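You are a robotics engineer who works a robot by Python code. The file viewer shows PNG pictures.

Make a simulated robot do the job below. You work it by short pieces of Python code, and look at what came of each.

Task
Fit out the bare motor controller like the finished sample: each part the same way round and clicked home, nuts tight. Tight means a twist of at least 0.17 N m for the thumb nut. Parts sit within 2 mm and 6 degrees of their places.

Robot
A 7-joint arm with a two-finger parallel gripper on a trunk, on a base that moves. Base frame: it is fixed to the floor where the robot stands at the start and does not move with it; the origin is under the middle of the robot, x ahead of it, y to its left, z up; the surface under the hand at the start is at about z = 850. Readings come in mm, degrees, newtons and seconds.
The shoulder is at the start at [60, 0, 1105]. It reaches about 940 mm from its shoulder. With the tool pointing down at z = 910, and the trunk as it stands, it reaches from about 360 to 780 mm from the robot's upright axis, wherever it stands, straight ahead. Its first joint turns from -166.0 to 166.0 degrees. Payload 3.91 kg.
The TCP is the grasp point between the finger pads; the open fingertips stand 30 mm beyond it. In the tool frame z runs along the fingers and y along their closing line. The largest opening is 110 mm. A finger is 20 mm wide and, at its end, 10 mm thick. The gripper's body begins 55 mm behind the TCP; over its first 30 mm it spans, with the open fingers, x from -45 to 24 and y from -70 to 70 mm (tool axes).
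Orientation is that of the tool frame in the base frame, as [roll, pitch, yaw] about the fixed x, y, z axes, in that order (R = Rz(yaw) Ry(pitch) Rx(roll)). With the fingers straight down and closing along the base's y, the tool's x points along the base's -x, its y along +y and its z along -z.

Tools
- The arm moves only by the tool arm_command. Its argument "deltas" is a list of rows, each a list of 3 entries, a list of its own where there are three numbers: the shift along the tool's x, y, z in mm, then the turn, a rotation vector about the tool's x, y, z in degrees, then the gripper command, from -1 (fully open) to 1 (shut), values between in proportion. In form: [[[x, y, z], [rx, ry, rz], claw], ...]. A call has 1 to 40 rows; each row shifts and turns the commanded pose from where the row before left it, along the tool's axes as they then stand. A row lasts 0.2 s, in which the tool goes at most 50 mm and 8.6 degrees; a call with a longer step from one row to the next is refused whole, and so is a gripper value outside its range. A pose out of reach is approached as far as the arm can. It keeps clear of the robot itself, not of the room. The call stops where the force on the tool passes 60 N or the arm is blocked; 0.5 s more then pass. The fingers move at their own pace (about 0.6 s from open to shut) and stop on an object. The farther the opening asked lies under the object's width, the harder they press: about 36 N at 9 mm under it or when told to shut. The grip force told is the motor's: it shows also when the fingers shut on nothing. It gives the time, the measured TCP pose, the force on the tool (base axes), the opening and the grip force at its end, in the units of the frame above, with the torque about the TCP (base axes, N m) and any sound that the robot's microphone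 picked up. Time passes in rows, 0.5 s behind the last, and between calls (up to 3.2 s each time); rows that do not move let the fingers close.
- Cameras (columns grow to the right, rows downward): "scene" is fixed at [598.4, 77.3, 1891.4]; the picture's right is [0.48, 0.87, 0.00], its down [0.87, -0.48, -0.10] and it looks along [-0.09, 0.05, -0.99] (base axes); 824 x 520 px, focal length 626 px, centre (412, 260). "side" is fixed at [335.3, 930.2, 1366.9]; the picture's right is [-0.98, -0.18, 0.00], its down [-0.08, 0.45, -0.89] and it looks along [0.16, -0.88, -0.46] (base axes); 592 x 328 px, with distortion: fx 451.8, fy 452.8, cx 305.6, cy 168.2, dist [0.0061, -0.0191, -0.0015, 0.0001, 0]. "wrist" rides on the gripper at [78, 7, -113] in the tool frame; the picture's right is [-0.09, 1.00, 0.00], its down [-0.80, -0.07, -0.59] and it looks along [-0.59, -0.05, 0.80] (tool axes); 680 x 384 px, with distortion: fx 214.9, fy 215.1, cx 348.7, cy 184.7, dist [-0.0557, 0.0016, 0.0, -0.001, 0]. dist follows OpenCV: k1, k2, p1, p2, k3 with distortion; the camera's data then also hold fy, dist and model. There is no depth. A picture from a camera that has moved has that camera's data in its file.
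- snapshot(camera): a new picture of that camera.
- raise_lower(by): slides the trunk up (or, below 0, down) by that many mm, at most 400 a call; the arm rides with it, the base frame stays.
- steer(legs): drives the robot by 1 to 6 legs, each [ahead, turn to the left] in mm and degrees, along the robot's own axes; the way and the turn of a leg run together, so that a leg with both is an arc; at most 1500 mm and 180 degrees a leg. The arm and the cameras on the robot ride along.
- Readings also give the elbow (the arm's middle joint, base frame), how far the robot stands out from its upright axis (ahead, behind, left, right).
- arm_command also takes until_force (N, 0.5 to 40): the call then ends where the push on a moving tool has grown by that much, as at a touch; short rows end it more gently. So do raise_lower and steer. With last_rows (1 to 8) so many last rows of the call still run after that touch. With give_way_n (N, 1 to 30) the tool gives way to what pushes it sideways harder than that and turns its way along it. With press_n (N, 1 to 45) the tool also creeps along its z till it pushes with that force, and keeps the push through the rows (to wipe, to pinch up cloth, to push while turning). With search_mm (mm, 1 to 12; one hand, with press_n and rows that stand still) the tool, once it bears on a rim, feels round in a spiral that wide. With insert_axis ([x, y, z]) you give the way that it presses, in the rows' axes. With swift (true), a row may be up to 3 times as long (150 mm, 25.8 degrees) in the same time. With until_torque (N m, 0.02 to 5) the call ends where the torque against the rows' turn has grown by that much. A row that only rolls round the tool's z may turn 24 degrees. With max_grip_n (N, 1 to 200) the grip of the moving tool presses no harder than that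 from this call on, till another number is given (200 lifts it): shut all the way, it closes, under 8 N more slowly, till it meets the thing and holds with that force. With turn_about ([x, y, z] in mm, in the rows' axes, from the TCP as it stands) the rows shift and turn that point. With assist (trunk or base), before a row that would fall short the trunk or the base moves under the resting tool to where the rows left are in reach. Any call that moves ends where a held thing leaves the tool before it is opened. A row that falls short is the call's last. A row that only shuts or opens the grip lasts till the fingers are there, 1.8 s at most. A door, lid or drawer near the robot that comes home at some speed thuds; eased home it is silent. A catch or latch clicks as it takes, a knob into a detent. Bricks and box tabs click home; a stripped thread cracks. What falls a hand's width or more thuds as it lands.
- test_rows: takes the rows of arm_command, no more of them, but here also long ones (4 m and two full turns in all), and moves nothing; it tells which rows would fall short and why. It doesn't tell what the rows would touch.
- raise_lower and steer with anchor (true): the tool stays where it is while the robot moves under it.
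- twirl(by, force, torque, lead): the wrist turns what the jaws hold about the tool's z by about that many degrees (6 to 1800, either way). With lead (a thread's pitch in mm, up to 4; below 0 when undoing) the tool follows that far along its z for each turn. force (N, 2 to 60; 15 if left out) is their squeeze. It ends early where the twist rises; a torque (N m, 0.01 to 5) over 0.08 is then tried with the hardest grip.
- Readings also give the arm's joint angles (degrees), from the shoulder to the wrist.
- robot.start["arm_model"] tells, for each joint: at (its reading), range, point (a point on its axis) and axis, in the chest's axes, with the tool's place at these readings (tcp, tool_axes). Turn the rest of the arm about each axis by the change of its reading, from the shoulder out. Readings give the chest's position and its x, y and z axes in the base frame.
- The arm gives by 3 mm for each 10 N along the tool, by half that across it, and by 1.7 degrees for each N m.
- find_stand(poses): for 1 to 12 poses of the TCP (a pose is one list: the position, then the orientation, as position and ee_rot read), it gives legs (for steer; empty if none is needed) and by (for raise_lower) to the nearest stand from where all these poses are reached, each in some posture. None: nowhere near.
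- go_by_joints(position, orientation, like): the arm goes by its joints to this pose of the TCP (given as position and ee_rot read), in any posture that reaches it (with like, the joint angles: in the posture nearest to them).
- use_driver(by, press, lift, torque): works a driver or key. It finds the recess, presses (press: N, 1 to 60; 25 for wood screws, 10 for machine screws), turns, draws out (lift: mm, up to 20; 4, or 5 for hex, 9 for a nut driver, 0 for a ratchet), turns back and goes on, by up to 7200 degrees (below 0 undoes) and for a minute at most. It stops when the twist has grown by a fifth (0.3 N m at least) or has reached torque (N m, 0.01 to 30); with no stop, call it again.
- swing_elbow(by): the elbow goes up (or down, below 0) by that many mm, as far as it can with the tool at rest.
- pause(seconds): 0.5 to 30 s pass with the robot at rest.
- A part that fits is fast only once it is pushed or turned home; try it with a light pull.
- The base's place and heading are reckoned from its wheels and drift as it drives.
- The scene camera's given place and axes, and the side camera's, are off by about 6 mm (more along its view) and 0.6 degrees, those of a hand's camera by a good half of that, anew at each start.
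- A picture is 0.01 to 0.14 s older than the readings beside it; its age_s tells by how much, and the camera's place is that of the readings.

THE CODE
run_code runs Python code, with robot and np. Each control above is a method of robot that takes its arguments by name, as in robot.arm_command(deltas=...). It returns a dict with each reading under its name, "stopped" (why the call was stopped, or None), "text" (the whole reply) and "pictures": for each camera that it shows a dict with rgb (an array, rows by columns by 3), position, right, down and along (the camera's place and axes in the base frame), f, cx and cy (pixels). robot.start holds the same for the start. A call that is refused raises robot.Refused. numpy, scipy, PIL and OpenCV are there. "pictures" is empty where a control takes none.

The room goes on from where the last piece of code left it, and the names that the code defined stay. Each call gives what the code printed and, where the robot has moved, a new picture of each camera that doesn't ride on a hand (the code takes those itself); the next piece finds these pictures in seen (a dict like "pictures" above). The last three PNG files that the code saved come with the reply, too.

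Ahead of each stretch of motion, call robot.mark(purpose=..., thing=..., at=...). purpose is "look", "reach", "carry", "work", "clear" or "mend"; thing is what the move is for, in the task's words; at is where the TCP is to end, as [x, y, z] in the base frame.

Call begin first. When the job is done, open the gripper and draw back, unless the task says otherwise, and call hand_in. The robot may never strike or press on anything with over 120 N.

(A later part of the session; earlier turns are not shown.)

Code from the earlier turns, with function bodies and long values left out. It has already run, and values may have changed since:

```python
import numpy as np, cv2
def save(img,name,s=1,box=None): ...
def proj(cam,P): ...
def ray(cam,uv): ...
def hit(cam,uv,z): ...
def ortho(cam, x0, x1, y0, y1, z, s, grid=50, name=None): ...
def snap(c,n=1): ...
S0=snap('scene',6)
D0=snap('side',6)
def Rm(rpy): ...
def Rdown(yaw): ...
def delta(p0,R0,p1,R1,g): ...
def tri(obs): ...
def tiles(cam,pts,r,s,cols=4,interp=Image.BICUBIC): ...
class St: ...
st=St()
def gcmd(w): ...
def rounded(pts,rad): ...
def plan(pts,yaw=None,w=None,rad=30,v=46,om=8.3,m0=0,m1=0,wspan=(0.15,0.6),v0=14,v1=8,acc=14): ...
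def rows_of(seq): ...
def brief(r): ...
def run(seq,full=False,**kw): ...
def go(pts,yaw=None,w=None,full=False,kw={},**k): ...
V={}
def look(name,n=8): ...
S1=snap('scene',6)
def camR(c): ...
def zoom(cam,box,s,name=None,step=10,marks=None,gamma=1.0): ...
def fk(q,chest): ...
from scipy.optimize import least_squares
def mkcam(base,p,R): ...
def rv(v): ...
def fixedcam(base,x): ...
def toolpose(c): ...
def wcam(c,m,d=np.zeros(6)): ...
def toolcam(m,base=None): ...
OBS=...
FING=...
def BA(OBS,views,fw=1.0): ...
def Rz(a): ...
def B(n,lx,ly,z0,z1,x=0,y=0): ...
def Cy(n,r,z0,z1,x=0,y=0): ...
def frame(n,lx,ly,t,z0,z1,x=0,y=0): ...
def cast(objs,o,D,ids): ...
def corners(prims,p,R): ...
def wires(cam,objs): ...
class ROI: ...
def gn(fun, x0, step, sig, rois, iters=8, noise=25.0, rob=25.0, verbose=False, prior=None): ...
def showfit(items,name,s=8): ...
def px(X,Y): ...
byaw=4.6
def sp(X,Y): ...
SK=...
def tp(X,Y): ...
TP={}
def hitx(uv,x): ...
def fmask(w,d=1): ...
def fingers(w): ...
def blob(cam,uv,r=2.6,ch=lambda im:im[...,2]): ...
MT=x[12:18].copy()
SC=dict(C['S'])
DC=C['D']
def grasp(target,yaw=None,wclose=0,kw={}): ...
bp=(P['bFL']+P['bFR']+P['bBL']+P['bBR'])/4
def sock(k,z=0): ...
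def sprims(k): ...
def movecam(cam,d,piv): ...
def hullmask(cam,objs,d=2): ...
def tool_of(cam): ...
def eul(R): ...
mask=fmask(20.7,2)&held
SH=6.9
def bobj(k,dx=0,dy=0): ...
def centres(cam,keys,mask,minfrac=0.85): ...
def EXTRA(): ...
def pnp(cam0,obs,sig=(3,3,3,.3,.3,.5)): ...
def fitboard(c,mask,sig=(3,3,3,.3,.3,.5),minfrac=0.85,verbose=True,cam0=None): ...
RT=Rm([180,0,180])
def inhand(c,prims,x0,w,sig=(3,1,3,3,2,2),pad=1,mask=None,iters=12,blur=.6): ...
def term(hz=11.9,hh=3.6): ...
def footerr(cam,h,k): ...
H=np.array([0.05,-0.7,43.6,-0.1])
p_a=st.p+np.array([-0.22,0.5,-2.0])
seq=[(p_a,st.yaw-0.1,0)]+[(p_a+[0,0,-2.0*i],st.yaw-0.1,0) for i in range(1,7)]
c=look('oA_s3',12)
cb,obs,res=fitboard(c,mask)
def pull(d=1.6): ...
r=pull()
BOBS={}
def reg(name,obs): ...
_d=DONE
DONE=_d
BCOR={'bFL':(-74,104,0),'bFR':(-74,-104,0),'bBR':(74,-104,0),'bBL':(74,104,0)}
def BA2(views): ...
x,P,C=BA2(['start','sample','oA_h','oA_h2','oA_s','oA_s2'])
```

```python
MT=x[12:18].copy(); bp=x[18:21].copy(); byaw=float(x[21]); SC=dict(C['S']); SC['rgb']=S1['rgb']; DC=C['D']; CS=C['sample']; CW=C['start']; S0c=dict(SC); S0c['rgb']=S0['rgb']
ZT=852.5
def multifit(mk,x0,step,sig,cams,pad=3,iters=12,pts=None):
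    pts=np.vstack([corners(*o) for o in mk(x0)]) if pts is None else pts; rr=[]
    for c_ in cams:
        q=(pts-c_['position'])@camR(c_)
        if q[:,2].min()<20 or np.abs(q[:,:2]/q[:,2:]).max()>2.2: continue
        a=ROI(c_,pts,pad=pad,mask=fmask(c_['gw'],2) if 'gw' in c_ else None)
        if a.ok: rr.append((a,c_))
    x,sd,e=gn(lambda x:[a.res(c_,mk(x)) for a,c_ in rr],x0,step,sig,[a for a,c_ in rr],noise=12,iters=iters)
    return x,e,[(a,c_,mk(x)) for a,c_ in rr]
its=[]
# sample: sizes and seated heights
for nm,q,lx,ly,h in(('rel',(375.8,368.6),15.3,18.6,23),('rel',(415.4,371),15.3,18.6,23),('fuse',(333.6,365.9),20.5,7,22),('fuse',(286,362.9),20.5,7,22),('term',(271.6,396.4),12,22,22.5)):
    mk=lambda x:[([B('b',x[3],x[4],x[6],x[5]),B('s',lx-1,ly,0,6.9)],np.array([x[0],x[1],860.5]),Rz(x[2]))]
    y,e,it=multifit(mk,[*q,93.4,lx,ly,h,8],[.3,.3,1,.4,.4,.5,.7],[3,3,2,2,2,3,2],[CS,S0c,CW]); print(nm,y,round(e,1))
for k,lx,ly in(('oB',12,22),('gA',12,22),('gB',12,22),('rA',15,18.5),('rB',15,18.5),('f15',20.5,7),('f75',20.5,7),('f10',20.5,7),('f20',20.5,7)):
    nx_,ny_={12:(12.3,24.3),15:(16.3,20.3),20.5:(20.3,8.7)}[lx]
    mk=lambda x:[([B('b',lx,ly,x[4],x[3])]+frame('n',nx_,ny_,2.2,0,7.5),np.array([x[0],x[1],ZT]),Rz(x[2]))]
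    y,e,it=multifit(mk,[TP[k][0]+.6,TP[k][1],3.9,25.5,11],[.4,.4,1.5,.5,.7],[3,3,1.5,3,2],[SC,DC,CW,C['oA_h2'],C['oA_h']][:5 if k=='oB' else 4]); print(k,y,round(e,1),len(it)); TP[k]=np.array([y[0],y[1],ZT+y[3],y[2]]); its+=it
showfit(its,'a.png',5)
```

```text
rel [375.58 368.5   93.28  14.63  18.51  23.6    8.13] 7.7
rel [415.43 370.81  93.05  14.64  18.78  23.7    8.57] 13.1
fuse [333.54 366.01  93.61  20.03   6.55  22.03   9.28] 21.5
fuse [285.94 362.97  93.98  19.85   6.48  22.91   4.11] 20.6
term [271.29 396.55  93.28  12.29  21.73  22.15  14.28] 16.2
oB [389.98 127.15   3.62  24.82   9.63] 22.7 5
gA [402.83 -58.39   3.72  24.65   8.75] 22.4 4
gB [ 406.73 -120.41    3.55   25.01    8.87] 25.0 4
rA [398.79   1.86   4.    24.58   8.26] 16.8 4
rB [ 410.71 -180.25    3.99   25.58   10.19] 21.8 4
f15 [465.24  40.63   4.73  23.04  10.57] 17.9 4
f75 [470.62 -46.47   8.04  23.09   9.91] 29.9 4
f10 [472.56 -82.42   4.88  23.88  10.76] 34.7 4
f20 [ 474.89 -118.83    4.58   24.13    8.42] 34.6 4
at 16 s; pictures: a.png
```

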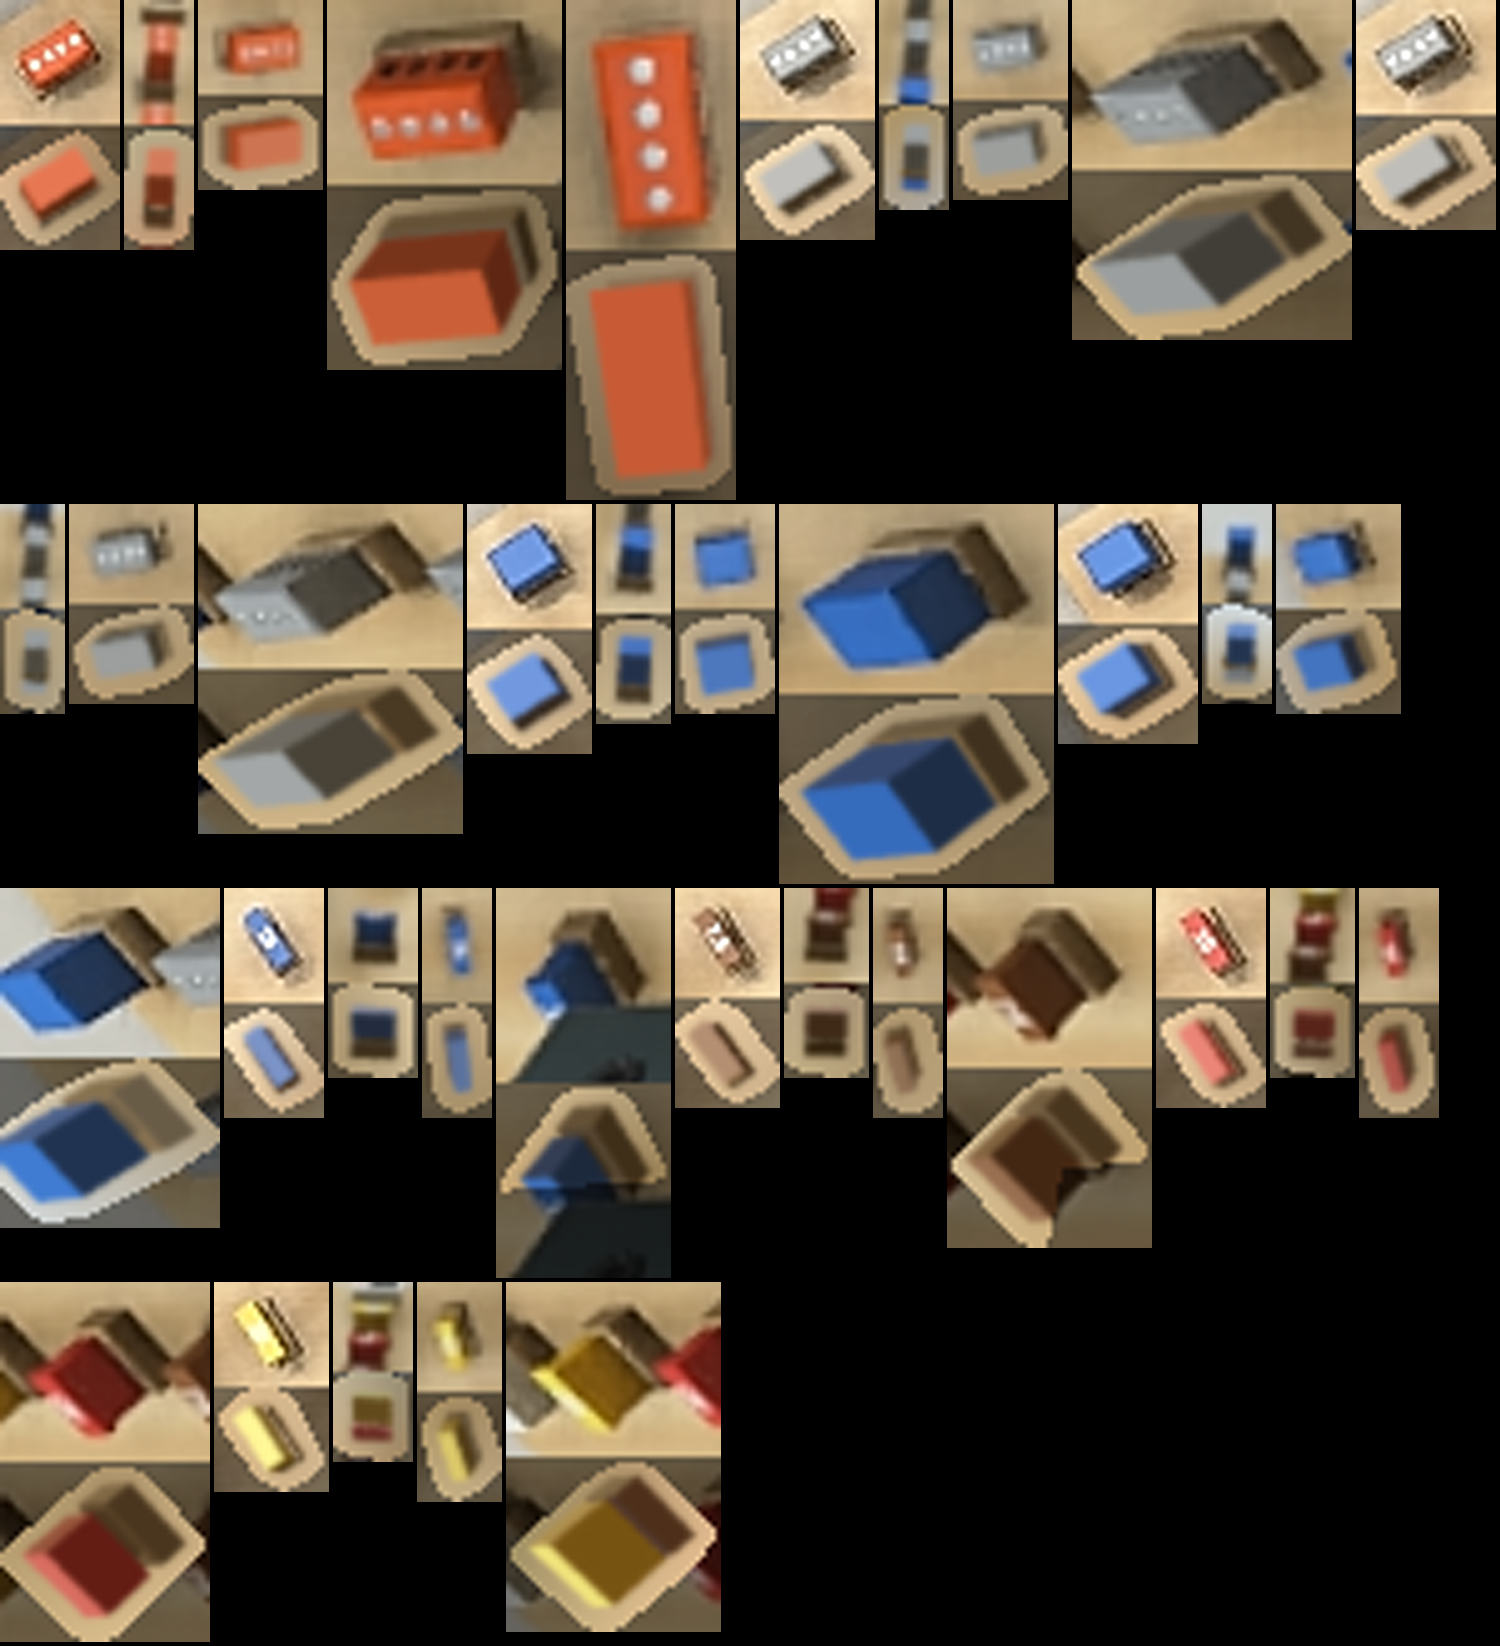

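```python
def heldmask(prims,h,w,c):
    return fmask(w,2)&hullmask(toolcam(MT,c),[(list(prims)+[B('pl',8,8,0,8)],np.array(h[:3]),RT@Rz(h[3]))],3)
_d=DONE; DONE={}
for v in('oA_s','oA_s2','oA_s3'):
    h,e,it=inhand(V[v],term(),[0,0,43.3,0,0,0],21.6,sig=(3,1,.01,3,.01,.01)); cb,obs,res=fitboard(V[v],heldmask(term(),h,20.7,V[v])); print(h,footerr(cb,h,'to1'))
DONE=_d
def clear(thing,w,z=935):
    robot.mark(purpose='clear',thing=thing,at=[st.p[0],st.p[1],z])
    p=st.p.copy(); seq=[(p,st.yaw,w)]; w0=st.w; st.w=w; seq+=plan([[p[0],p[1],z]],v0=8,v1=16); st.w=w0
    return run(seq)
def reach(thing,tgt,yaw,w,zc=950,close=True,rad=30):
    robot.mark(purpose='reach',thing=thing,at=list(map(float,tgt)))
    seq=plan([[st.p[0],st.p[1],max(zc,st.p[2]+1)],[tgt[0],tgt[1],zc],tgt],yaw,w,rad=rad,m0=5,m1=35,v0=16,v1=5)
    if close: seq.append((seq[-1][0],seq[-1][1],0))
    return run(seq)
clear('orange terminal block',30,928)
c=look('oA_done',6); zoom(c,(290,100,400,190),8,'a.png',gamma=.7)
reach('orange terminal block',[389.6,127.3,899],183.8,34)
c=look('oB_g',10); print(toolpose(c)[0],st.p)
h,e,it=inhand(c,term(),[0,0,toolpose(c)[0][2]-856,0,0,0],21.6,sig=(3,1,.01,3,.01,.01)); print(h,e); showfit([it],'b.png')
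```

```text
board: n 15 rms px 0.21 max 0.73 tool [640.   293.27 924.07] [-179.95    0.03 -175.74] | readings [640.   293.31 922.77] [ 179.88   -0.03 -175.65] | cmd (array([640.25, 292.32, 924.  ]), 184.6)
[-0.01 -0.78 43.3  -0.16  0.    0.  ] (array([  0.06,  -0.94, -19.6 ]), np.float64(0.2713266948761941))
board: n 15 rms px 0.20 max 0.71 tool [640.52 291.65 914.7 ] [-179.9     0.03 -175.25] | readings [641.45 291.48 914.32] [ 179.82   -0.03 -175.2 ] | cmd (array([640.46, 291.36, 913.45]), 184.9318379607659)
[ 0.06 -0.8  43.3  -0.61  0.    0.  ] (array([ -0.38,   0.75, -10.24]), np.float64(0.22472808875335204))
board: n 15 rms px 0.23 max 0.88 tool [640.19 292.06 905.78] [-179.56    0.06 -175.23] | readings [640.77 292.49 905.47] [-179.79    0.01 -175.13] | cmd (array([640.24, 291.86, 899.45]), 184.8318379607659)
[ 0.16 -0.77 43.3  -0.6   0.   -0.  ] (array([-0.  ,  0.56, -1.32]), np.float64(0.20343729835828128))
t=17.6 pos=[641.5, 290.7, 928.7] rot=[-179.8, 0.0, -175.1] F=[0.5, 0.4, -0.1] M=[0.0, -0.01, -0.01] w=29.7 gf=0.1 stopped=None
   > joints allow a turn about the tool's z of: [170.0, -220.0]
t=20.7 pos=[389.8, 126.4, 898.3] rot=[-180.0, 0.0, -176.1] F=[-0.7, -0.5, -0.3] M=[-0.01, 0.01, -0.02] w=20.5 gf=36.2 stopped=None
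   > joints allow a turn about the tool's z of: [220.0, -250.0]
[389.86 126.41 898.68] [389.6 127.3 899. ]
[ 0.24 -0.61 42.68 -0.58  0.    0.  ] 9.796083400194165
at 21 s; pictures: scene, side, a.png, b.png
```

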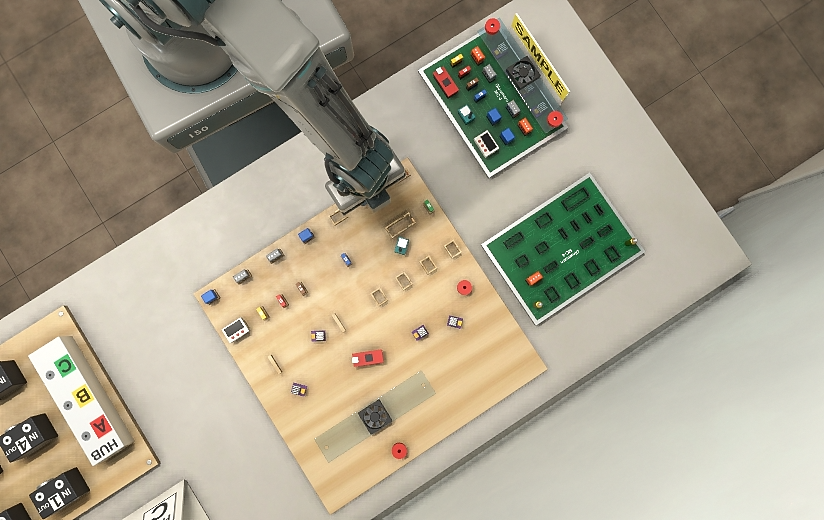

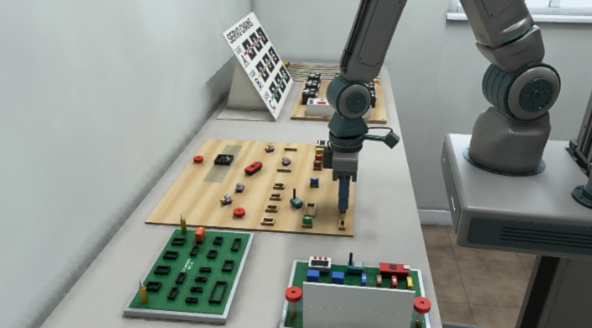

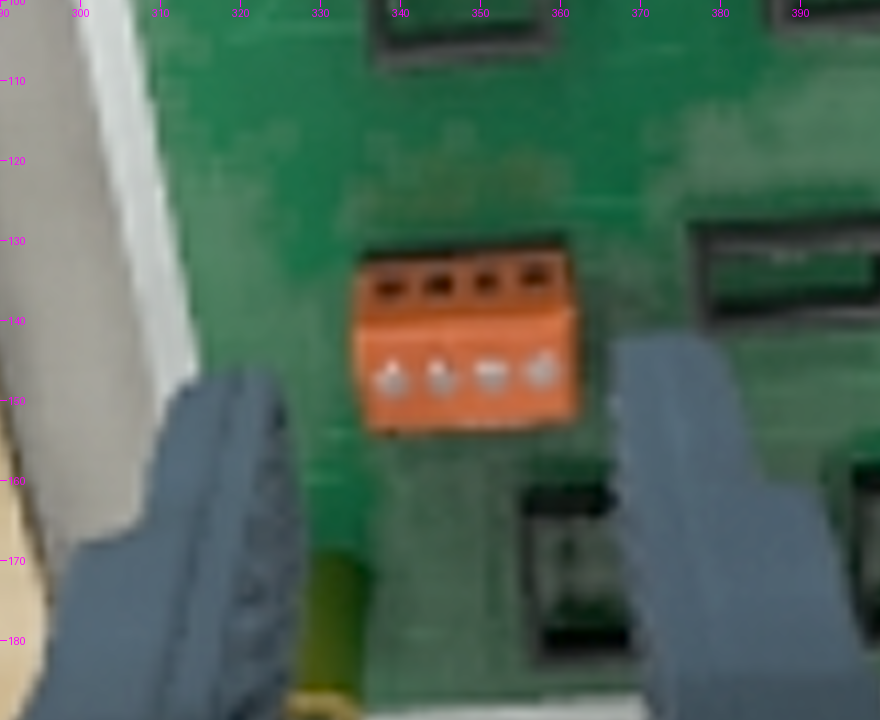

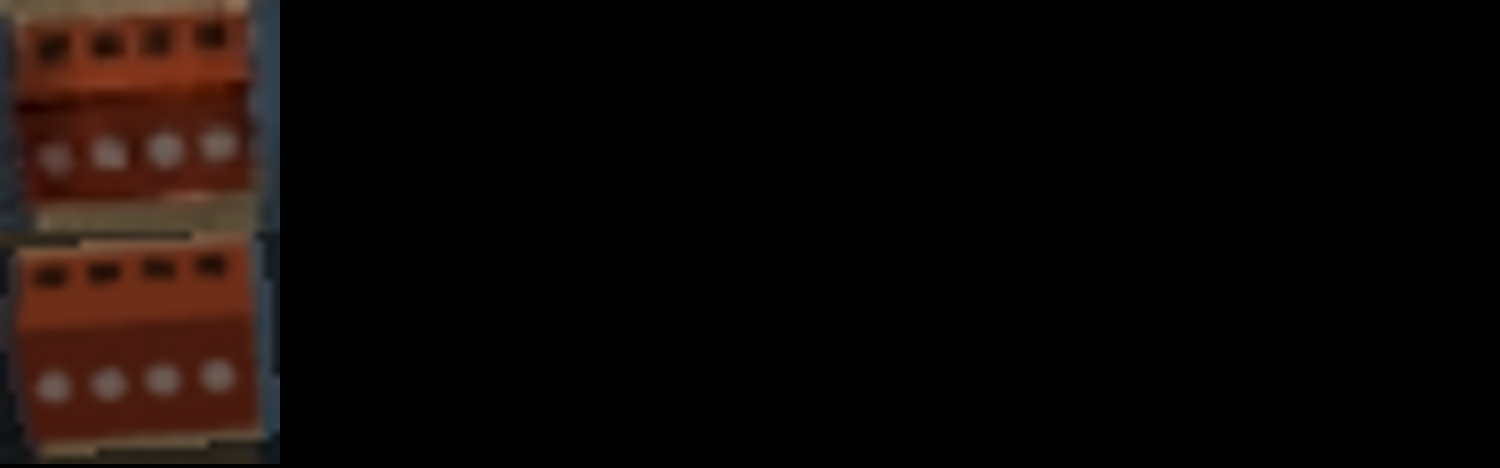

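```python
def carry(thing,k,h,yaw,gap=5.5,zc=962,off=(0,0,0),rad=38):
    R=Rdown(yaw); t=sock(k,SH+gap)-R@np.array(h[:3])+np.array(off)
    robot.mark(purpose='carry',thing=thing,at=[float(t[0]),float(t[1]),float(t[2]-gap-SH)])
    seq=plan([[st.p[0],st.p[1],zc],[t[0],t[1],zc],t],yaw,rad=rad,v0=8,v1=5,m0=25,m1=30)
    return run(seq)
def measure(name,k,prims,h,w,n=10,sig=(3,1,.01,3,.01,.01),show=True):
    c=look(name,n); h2,e,it=inhand(c,prims,list(h),w+1,sig=sig)
    cb,obs,res=fitboard(c,heldmask(prims,h2,w,c)); d,dy=footerr(cb,h2,k)
    print('in hand',h2,'e %.1f'%e,'-> to socket',d,'yaw %.2f'%dy)
    if show:
        im=zoom(c,(280,100,410,200),9,gamma=.7,marks=wires(cb,[(sprims(k)[:2],bp,Rz(byaw))])[1::2]+wires(it[1],[(prims[:1],*it[2][0][1:])])); im.save('a.png')
    return h2,d,dy
def seated(name,k,prims,w):
    c=V[name]; old=DONE.pop(k,None); m=fmask(w,2)&hullmask(wcam(c,MT),[(prims,sock(k),Rz(byaw))],4)
    cb,obs,res=fitboard(c,m,verbose=False)
    if old: DONE[k]=old
    mk=lambda x:[(prims,sock(k)+Rz(byaw)@np.array(x[:3]),Rz(byaw+x[3])),(sprims(k),bp,Rz(byaw))]
    out=[]
    for sg in([.01,3,4,4],[3,3,.01,4]):
        x,e,it=multifit(mk,[0,0,.6,0],[.3,.3,.4,1],sg,[cb],pad=2); out.append(x)
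    print('seated',k,out); return it
seated('oA_done','to1',term(),29.7)
carry('orange terminal block','to2',h,byaw+180,off=(0.2,-0.8,0))
h,d,dy=measure('oB_s','to2',term(),h,20.5)
```

```text
seated to1 [array([ 0.  , -0.38,  0.48, -0.77]), array([-0.05, -0.38,  0.6 , -0.84])]
t=23.9 pos=[628.9, 436.0, 913.0] rot=[179.7, 0.0, -175.8] F=[-0.6, 0.1, -1.5] M=[0.03, 0.04, -0.01] w=20.5 gf=35.8 stopped=None
   > joints allow a turn about the tool's z of: [150.0, -220.0]
board: n 13 rms px 0.18 max 0.43 tool [629.24 435.03 914.39] [ 179.36   -0.2  -175.52] | readings [629.44 435.83 913.56] [ 179.79   -0.04 -175.76] | cmd (array([629.58, 434.92, 916.25]), 184.36862782735696)
in hand [ 0.19 -0.7  42.69 -0.42  0.    0.  ] e 13.6 -> to socket [  0.28   0.32 -10.54] yaw 0.32
at 24 s; pictures: scene, side, a.png
```

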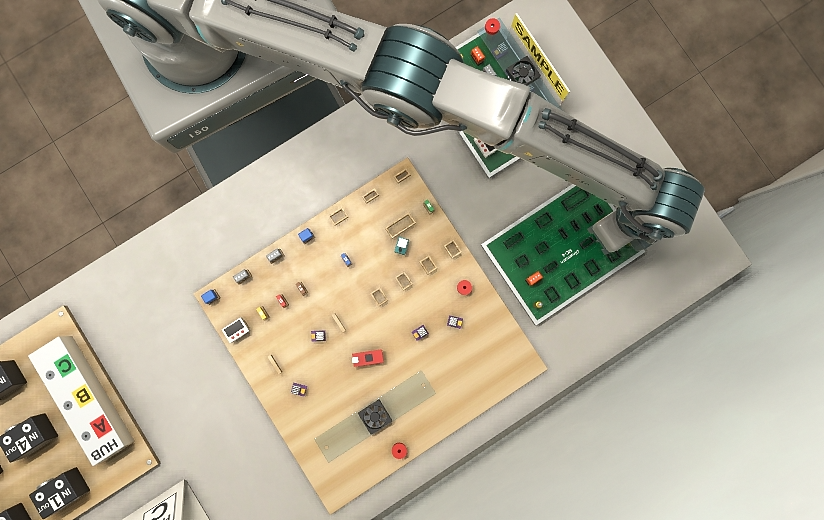

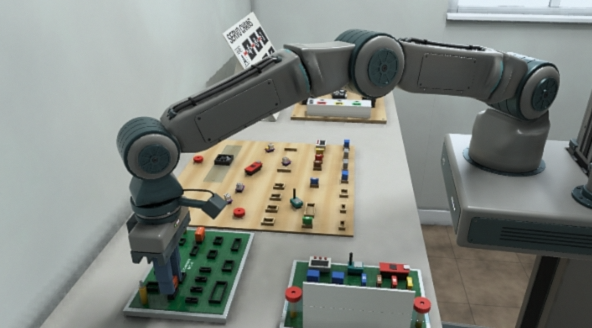

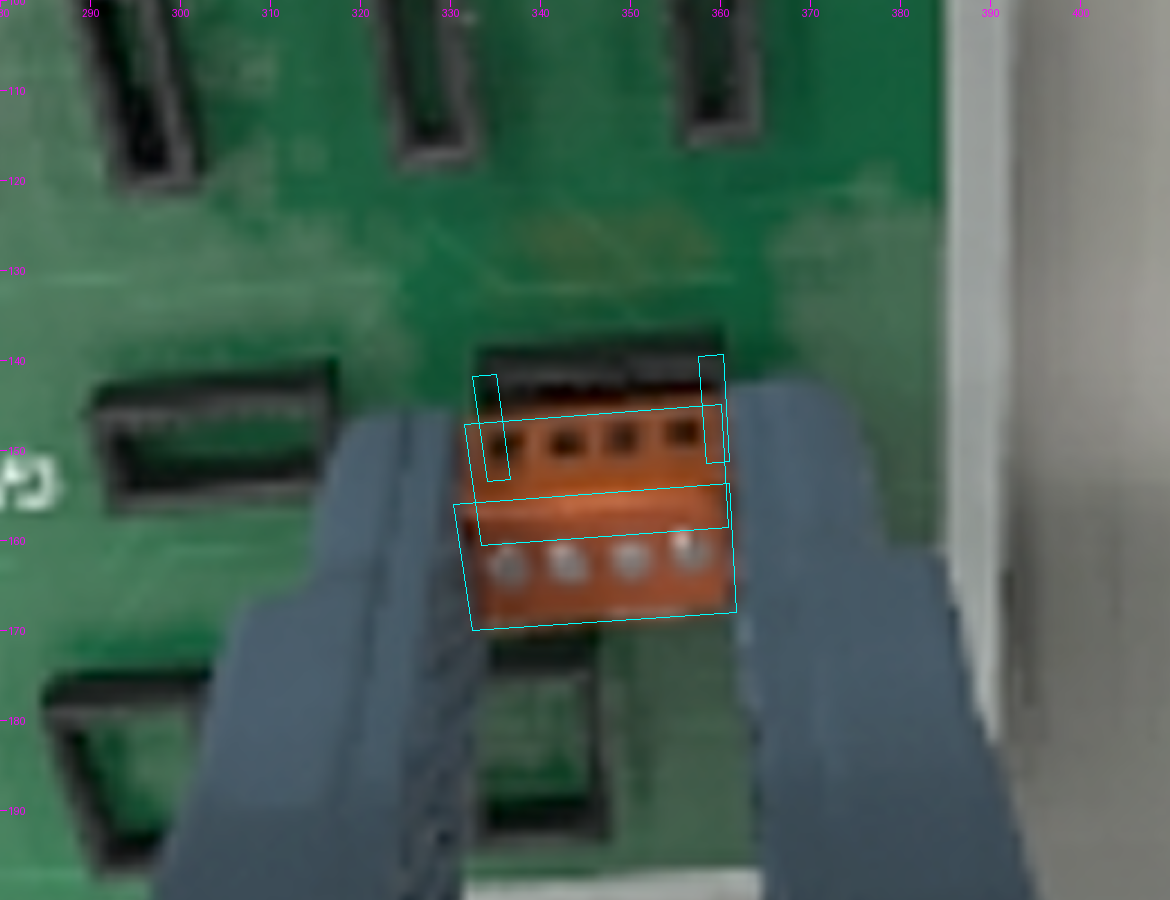

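```python
def insert(thing,d,dy,bias=(0,0.35),gain=0.8,F=11,extra=7,step=2.5):
    R=Rz(st.yaw-180); e=(d[:2]-(R@np.r_[bias,0])[:2])*gain; dyaw=float(np.clip(dy,-4,4))*(0.8 if abs(dy)>.7 else 0)
    robot.mark(purpose='work',thing=thing,at=[float(st.p[0]+e[0]),float(st.p[1]+e[1]),float(st.p[2]+d[2])])
    z0=st.p[2]; pa=st.p+np.r_[e,-0.8]; n=int(np.ceil((-d[2]+extra)/step)); y=st.yaw+dyaw
    seq=[(pa,y,0)]+[(pa+[0,0,-step*i],y,0) for i in range(1,n+1)]
    zr=st.r['position'][2]; r=run(seq,until_force=F)
    if r['stopped']: st.p[2]=r['position'][2]-0.3-max(0,r['force'][2])*0.3
    print('sank %.1f of %.1f'%(zr-r['position'][2],-d[2])); return r
def pull(thing,d=2.4):
    robot.mark(purpose='work',thing=thing,at=[float(v) for v in st.p+[0,0,1]])
    z=st.r['position'][2]; d+=max(0,st.r['force'][2]-1)*0.3; p=st.p+[0,0,d]; r=run([(p,st.yaw,st.w)]*3); 
    ok=r['mean force'][2]<-1.3; print('pull: %.1f N, rose %.1f'%(-r['mean force'][2],r['position'][2]-z),'HOLDS' if ok else 'CHECK'); return ok
r=insert('orange terminal block',d,dy)
if 'snap' in r['text']: ok=pull('orange terminal block')
h2,d2,dy2=measure('oB_in','to2',term(),h,20.5)
```

```text
t=25.6 pos=[629.5, 434.3, 911.0] rot=[179.7, -0.2, -175.7] F=[-2.7, 0.7, 3.2] M=[0.03, 0.12, 0.03] w=20.5 gf=35.8 stopped=stopped in row 6: the force on the tool changed by as much as was asked; the commanded pose now lies on the row's line, as far along as the tool got
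   > joints allow a turn about the tool's z of: [150.0, -220.0]
   > stopped in row 6: the force on the tool changed by as much as was asked; the commanded pose now lies on the row's line, as far along as the tool got
sank 2.0 of 10.5
board: n 13 rms px 0.17 max 0.44 tool [629.23 434.82 912.34] [ 179.21   -0.31 -175.5 ] | readings [629.49 435.   911.16] [ 179.74   -0.18 -175.77] | cmd (array([629.83, 434.9 , 909.74]), 184.36862782735696)
in hand [ 0.2  -0.7  42.69 -0.46  0.    0.  ] e 13.6 -> to socket [ 0.39  0.42 -8.48] yaw 0.33
at 26 s; pictures: scene, side, a.png
```

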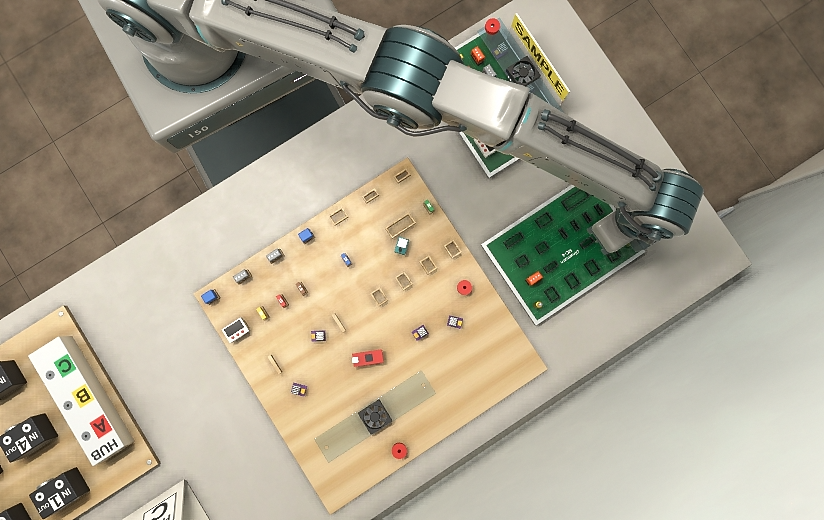

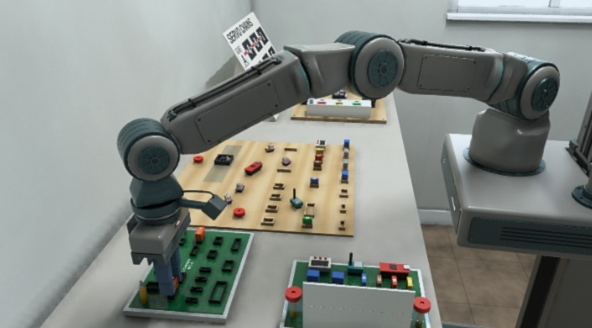

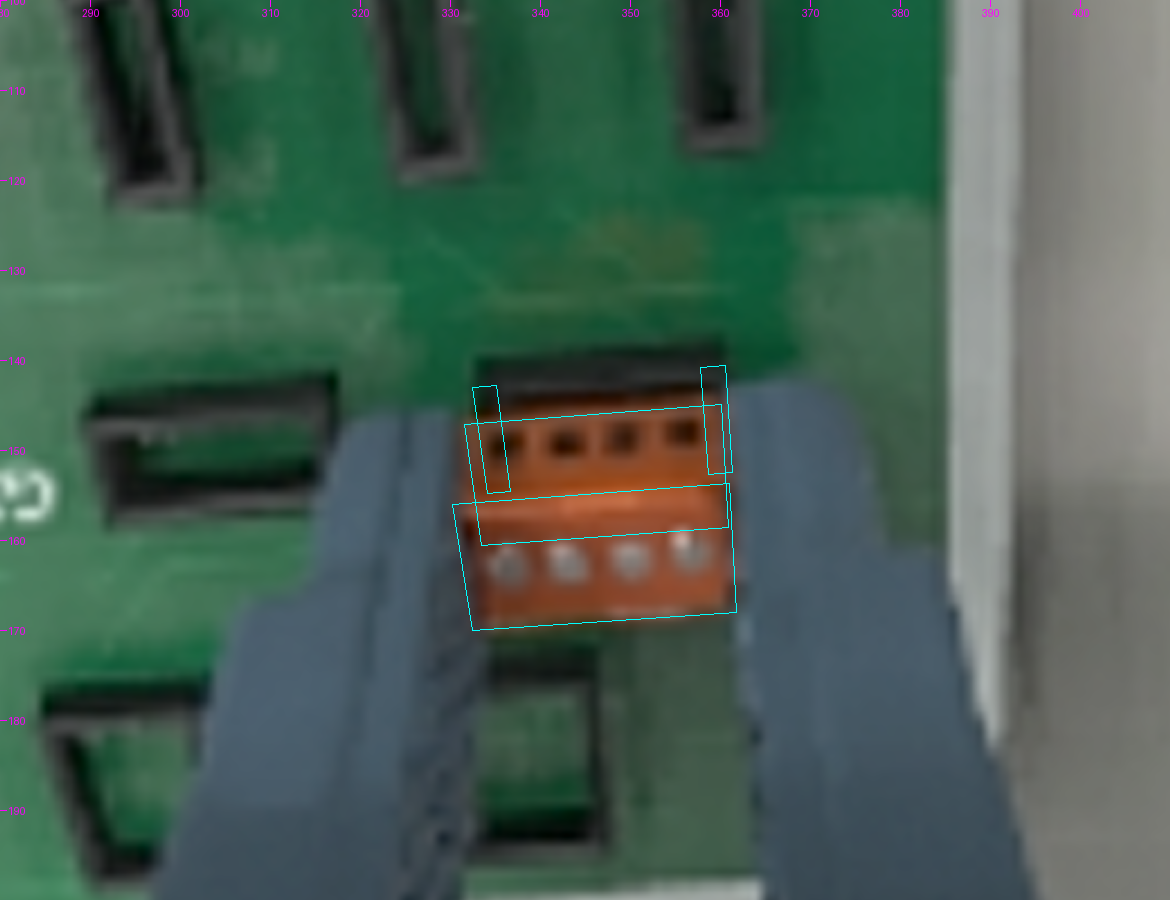

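```python
def search(thing,mm=2,F=14):
    robot.mark(purpose='work',thing=thing,at=[float(v) for v in st.p+[0,0,-7]])
    p0=np.array(st.r['position']); r=run([(st.p.copy(),st.yaw,0)]*2,press_n=F,search_mm=mm,full=True)
    dp=np.array(r['position'])-p0; st.p=st.p+[dp[0],dp[1],0]; st.p[2]=r['position'][2]-0.3-max(0,r['force'][2])*0.3; return r
r=search('orange terminal block')
h2,d2,dy2=measure('oB_in2','to2',term(),h,20.5)
```

```text
clock: 28.5
position: [629.1, 436.5, 906.3]
ee_rot: [-179.9, 0.0, -175.7]
force: [-3.6, -1.9, 2.9]
mean force: [-2.54, 0.78, 7.05]
moment: [-0.06, 0.11, -0.02]
gripper_width: 20.5
finger_force: 36.2
joint angles: [-35.9, 72.1, 5.0, 36.4, -5.0, 71.7, 34.8]
elbow: [360.3, 220.3, 1186.1]
joints allow a turn about the tool's z of: [150.0, -220.0]
the tool went since the first touch: [-0.8, 0.7, -5.0]
trunk travel left (down, up): [-550.0, 60.0]
robot x, y, heading: [-2.5, 1.6, -0.3]
stands out: [683.0, 250.0, 494.0, 258.0]
chest position: [-0.1, 0.5, 1104.7]
chest axes: [[1.0, -0.0004, 0.0005], [0.0004, 1.0, 0.0001], [-0.0005, -0.0001, 1.0]]
heard: snap
stopped in row 2: it sank and bears again, or is held from two sides; the commanded pose is now the measured one
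board: n 13 rms px 0.14 max 0.30 tool [628.35 435.52 907.16] [ 179.46   -0.24 -175.5 ] | readings [629.1  435.69 906.23] [-179.97   -0.1  -175.67] | cmd (array([629.43, 437.1 , 905.13]), 184.36862782735696)
in hand [ 0.23 -0.69 42.69  0.03  0.    0.  ] e 13.6 -> to socket [ 1.24 -0.1  -3.3 ] yaw -0.16
at 29 s; pictures: scene, side, a.png
```

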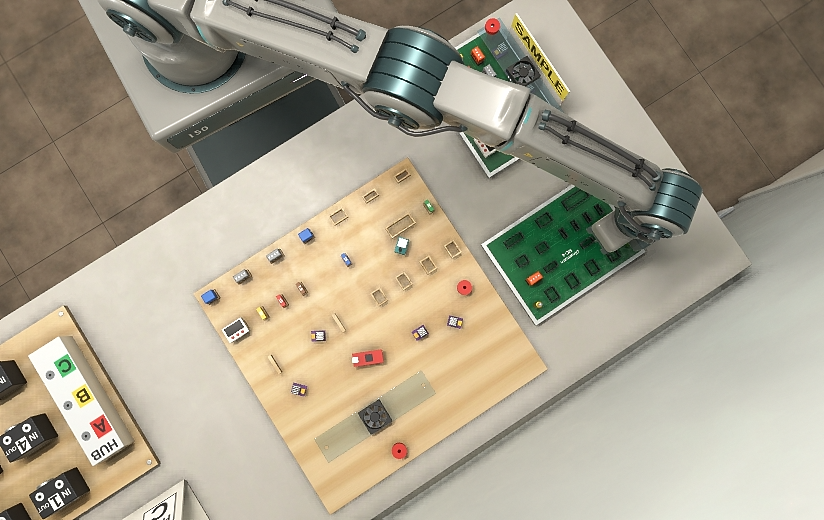

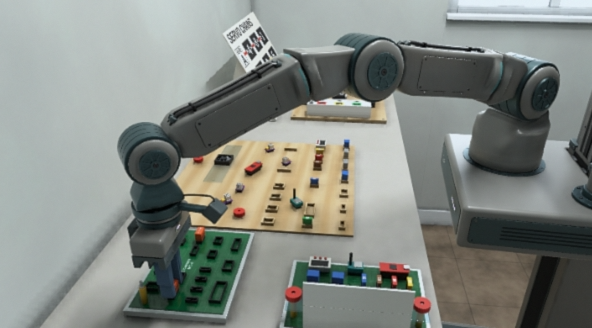

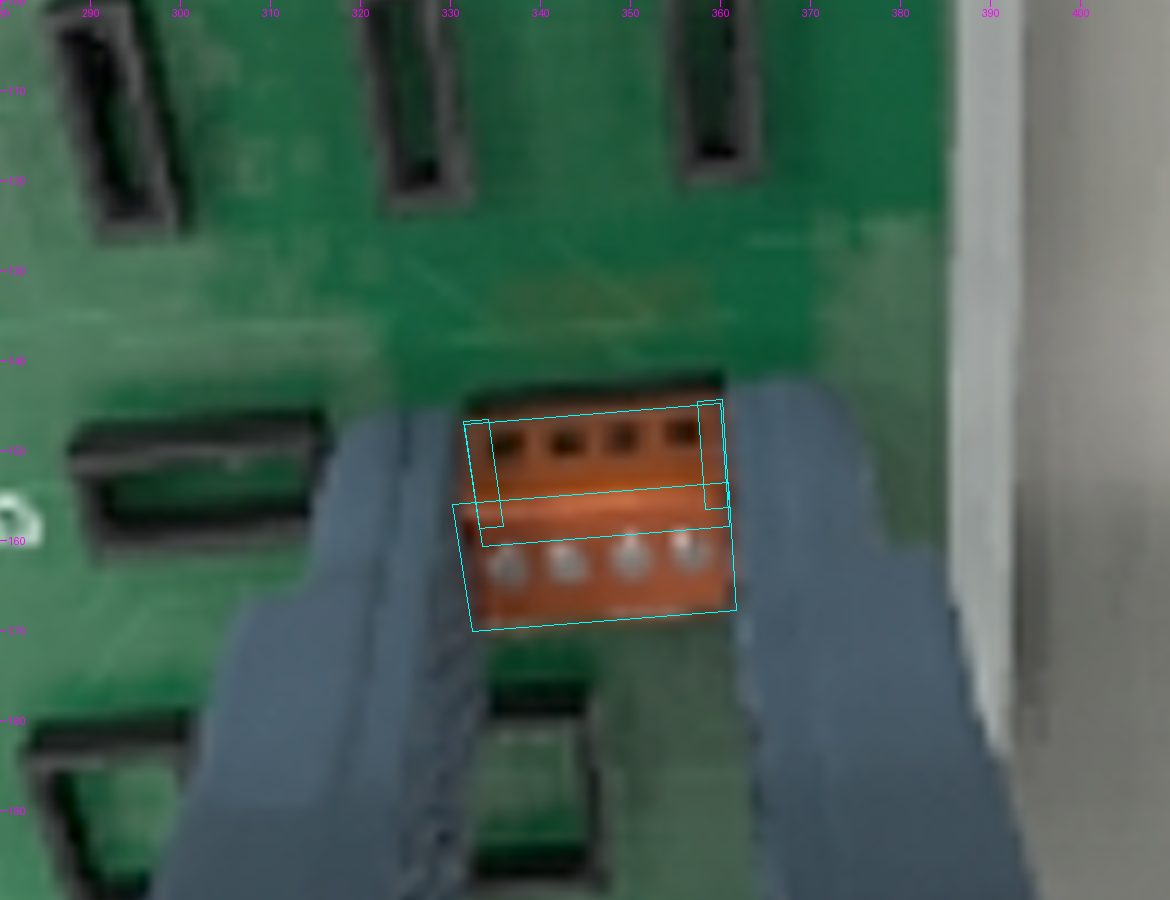

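```python
ok=pull('orange terminal block')
c=look('oB_in3',8); h2,e,it=inhand(c,term(),list(h),21.5,sig=(3,1,.01,3,.01,.01)); cb,obs,res=fitboard(c,heldmask(term(),h2,20.5,c),sig=(1,1,.4,.1,.1,.2)); print(h2,footerr(cb,h2,'to2'))
if ok:
    clear('orange terminal block',30,928)
    c=look('oB_done',8); seated('oB_done','to2',term(),29.7); zoom(c,(290,100,400,190),8,'a.png',gamma=.7)
    D2=snap('side',4); zoom(D2,(120,210,260,328),9,'b.png')
```

```text
t=29.2 pos=[629.2, 436.5, 906.3] rot=[-179.9, -0.1, -175.7] F=[-3.7, -2.0, -1.6] M=[0.0, 0.08, -0.01] w=20.5 gf=35.9 stopped=None
   > mean force: [-3.38, -2.16, -2.27]
   > joints allow a turn about the tool's z of: [150.0, -220.0]
pull: 2.3 N, rose 0.0 HOLDS
board: n 13 rms px 0.20 max 0.48 tool [628.47 435.66 906.42] [ 179.84   -0.25 -175.53] | readings [629.16 435.76 906.22] [-179.94   -0.19 -175.66] | cmd (array([629.43, 437.1 , 908.1 ]), 184.36862782735696)
[ 0.21 -0.69 42.69  0.02  0.    0.  ] (array([ 1.08,  0.04, -2.56]), np.float64(-0.1219244395775263))
t=30.8 pos=[628.4, 437.8, 927.8] rot=[-179.9, 0.0, -175.7] F=[-0.4, 1.0, -0.3] M=[0.0, 0.0, -0.01] w=29.9 gf=0.1 stopped=None
   > joints allow a turn about the tool's z of: [150.0, -220.0]
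seated to2 [array([-0.  , -0.11,  0.77, -0.74]), array([ 0.08, -0.12,  0.6 , -0.71])]
at 31 s; pictures: scene, side, a.png, b.png
```

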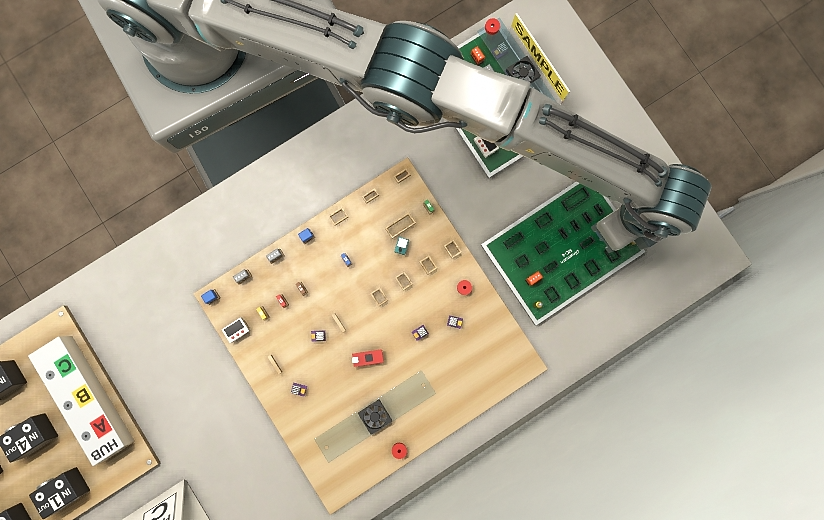

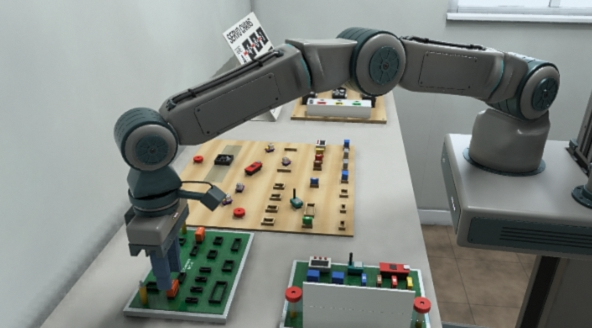

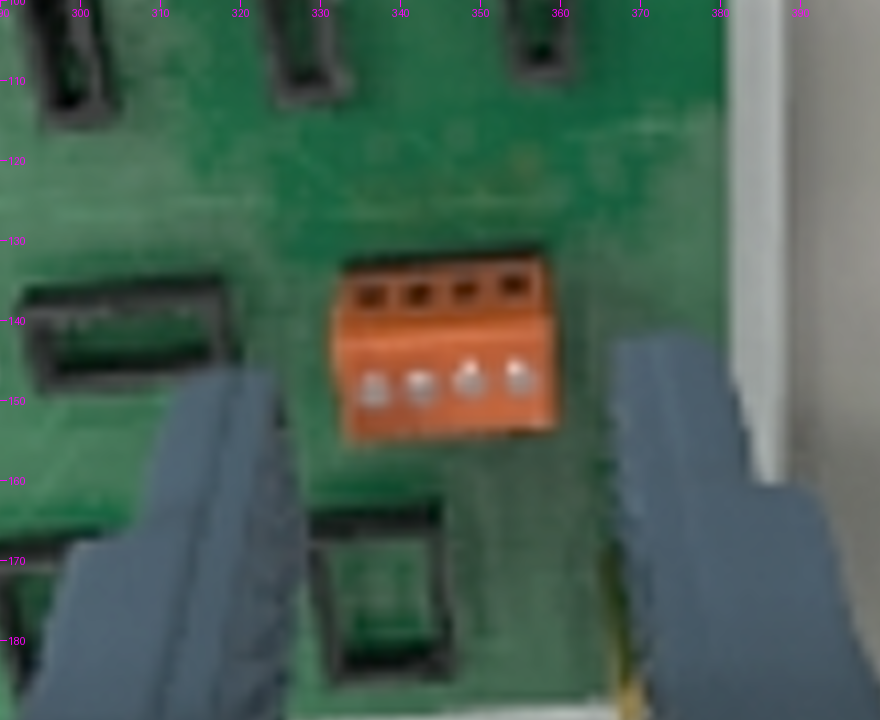

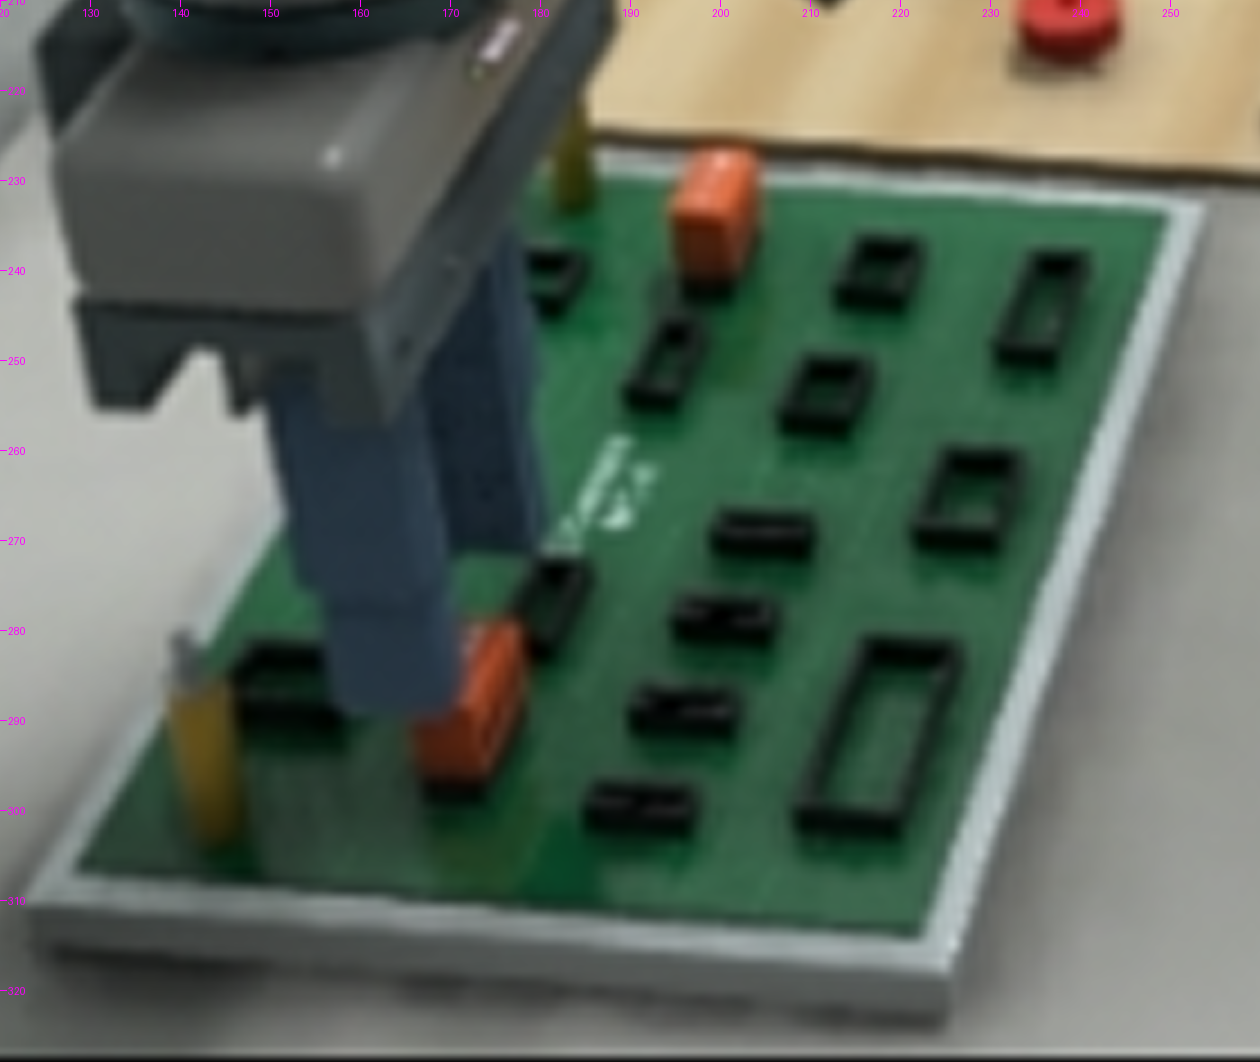

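```python
def up(prims,dz): return [(p[0],p[1],p[2],p[3],(p[4][0]+dz,p[4][1]+dz)) for p in prims]
DONE['to2']=up(term(),.6)
for v in('oB_g','oB_s','oB_in3','oA_g','oA_s3'): print(v,inhand(V[v],term(),[0,-.6,43.5,0,0,0],21.5,sig=(3,1,5,3,.01,.01),iters=25)[0])
_fb=fitboard
def fitboard(c,mask,sig=(2,2,.5,.12,.12,.3),**k): return _fb(c,mask,sig=sig,**k)
reach('grey terminal block',[402.9,-58.0,899],273.8,24)
c=look('gA_g',10); print(toolpose(c)[0],st.p)
# part frame relative to the tool: heading = part yaw - (tool yaw - 180)
for sg in(.01,5):
    h,e,it=inhand(c,term(),[0,-.5,toolpose(c)[0][2]-854.8,-90,0,0],11.5,sig=(3,1,sg,3,.01,.01),iters=20); print(h,e)
showfit([it],'b.png'); zoom(c,(230,20,420,220),6,'a.png')
```

```text
oB_g [-0.81 -0.69 44.6  -1.2   0.    0.  ]
oB_s [-0.99 -0.88 44.84 -1.39 -0.    0.  ]
oB_in3 [-1.07 -0.84 45.08 -0.74  0.    0.  ]
oA_g [-0.2  -0.66 43.76 -0.29  0.    0.  ]
oA_s3 [-2.   -1.01 47.22 -0.98  0.   -0.  ]
t=34.9 pos=[401.2, -57.4, 897.6] rot=[-179.8, 0.0, -86.4] F=[-0.9, -0.2, 0.5] M=[-0.03, 0.0, 0.0] w=11.0 gf=36.1 stopped=None
   > joints allow a turn about the tool's z of: [340.0, -130.0]
[400.71 -58.05 897.22] [402.9 -58.  899. ]
[ -1.17  -0.54  42.42 -90.58  -0.    -0.  ] 14.654269045833116
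[ -0.21  -0.43  40.72 -90.16  -0.     0.  ] 15.016235971086417
at 35 s; pictures: scene, side, b.png, a.png
```

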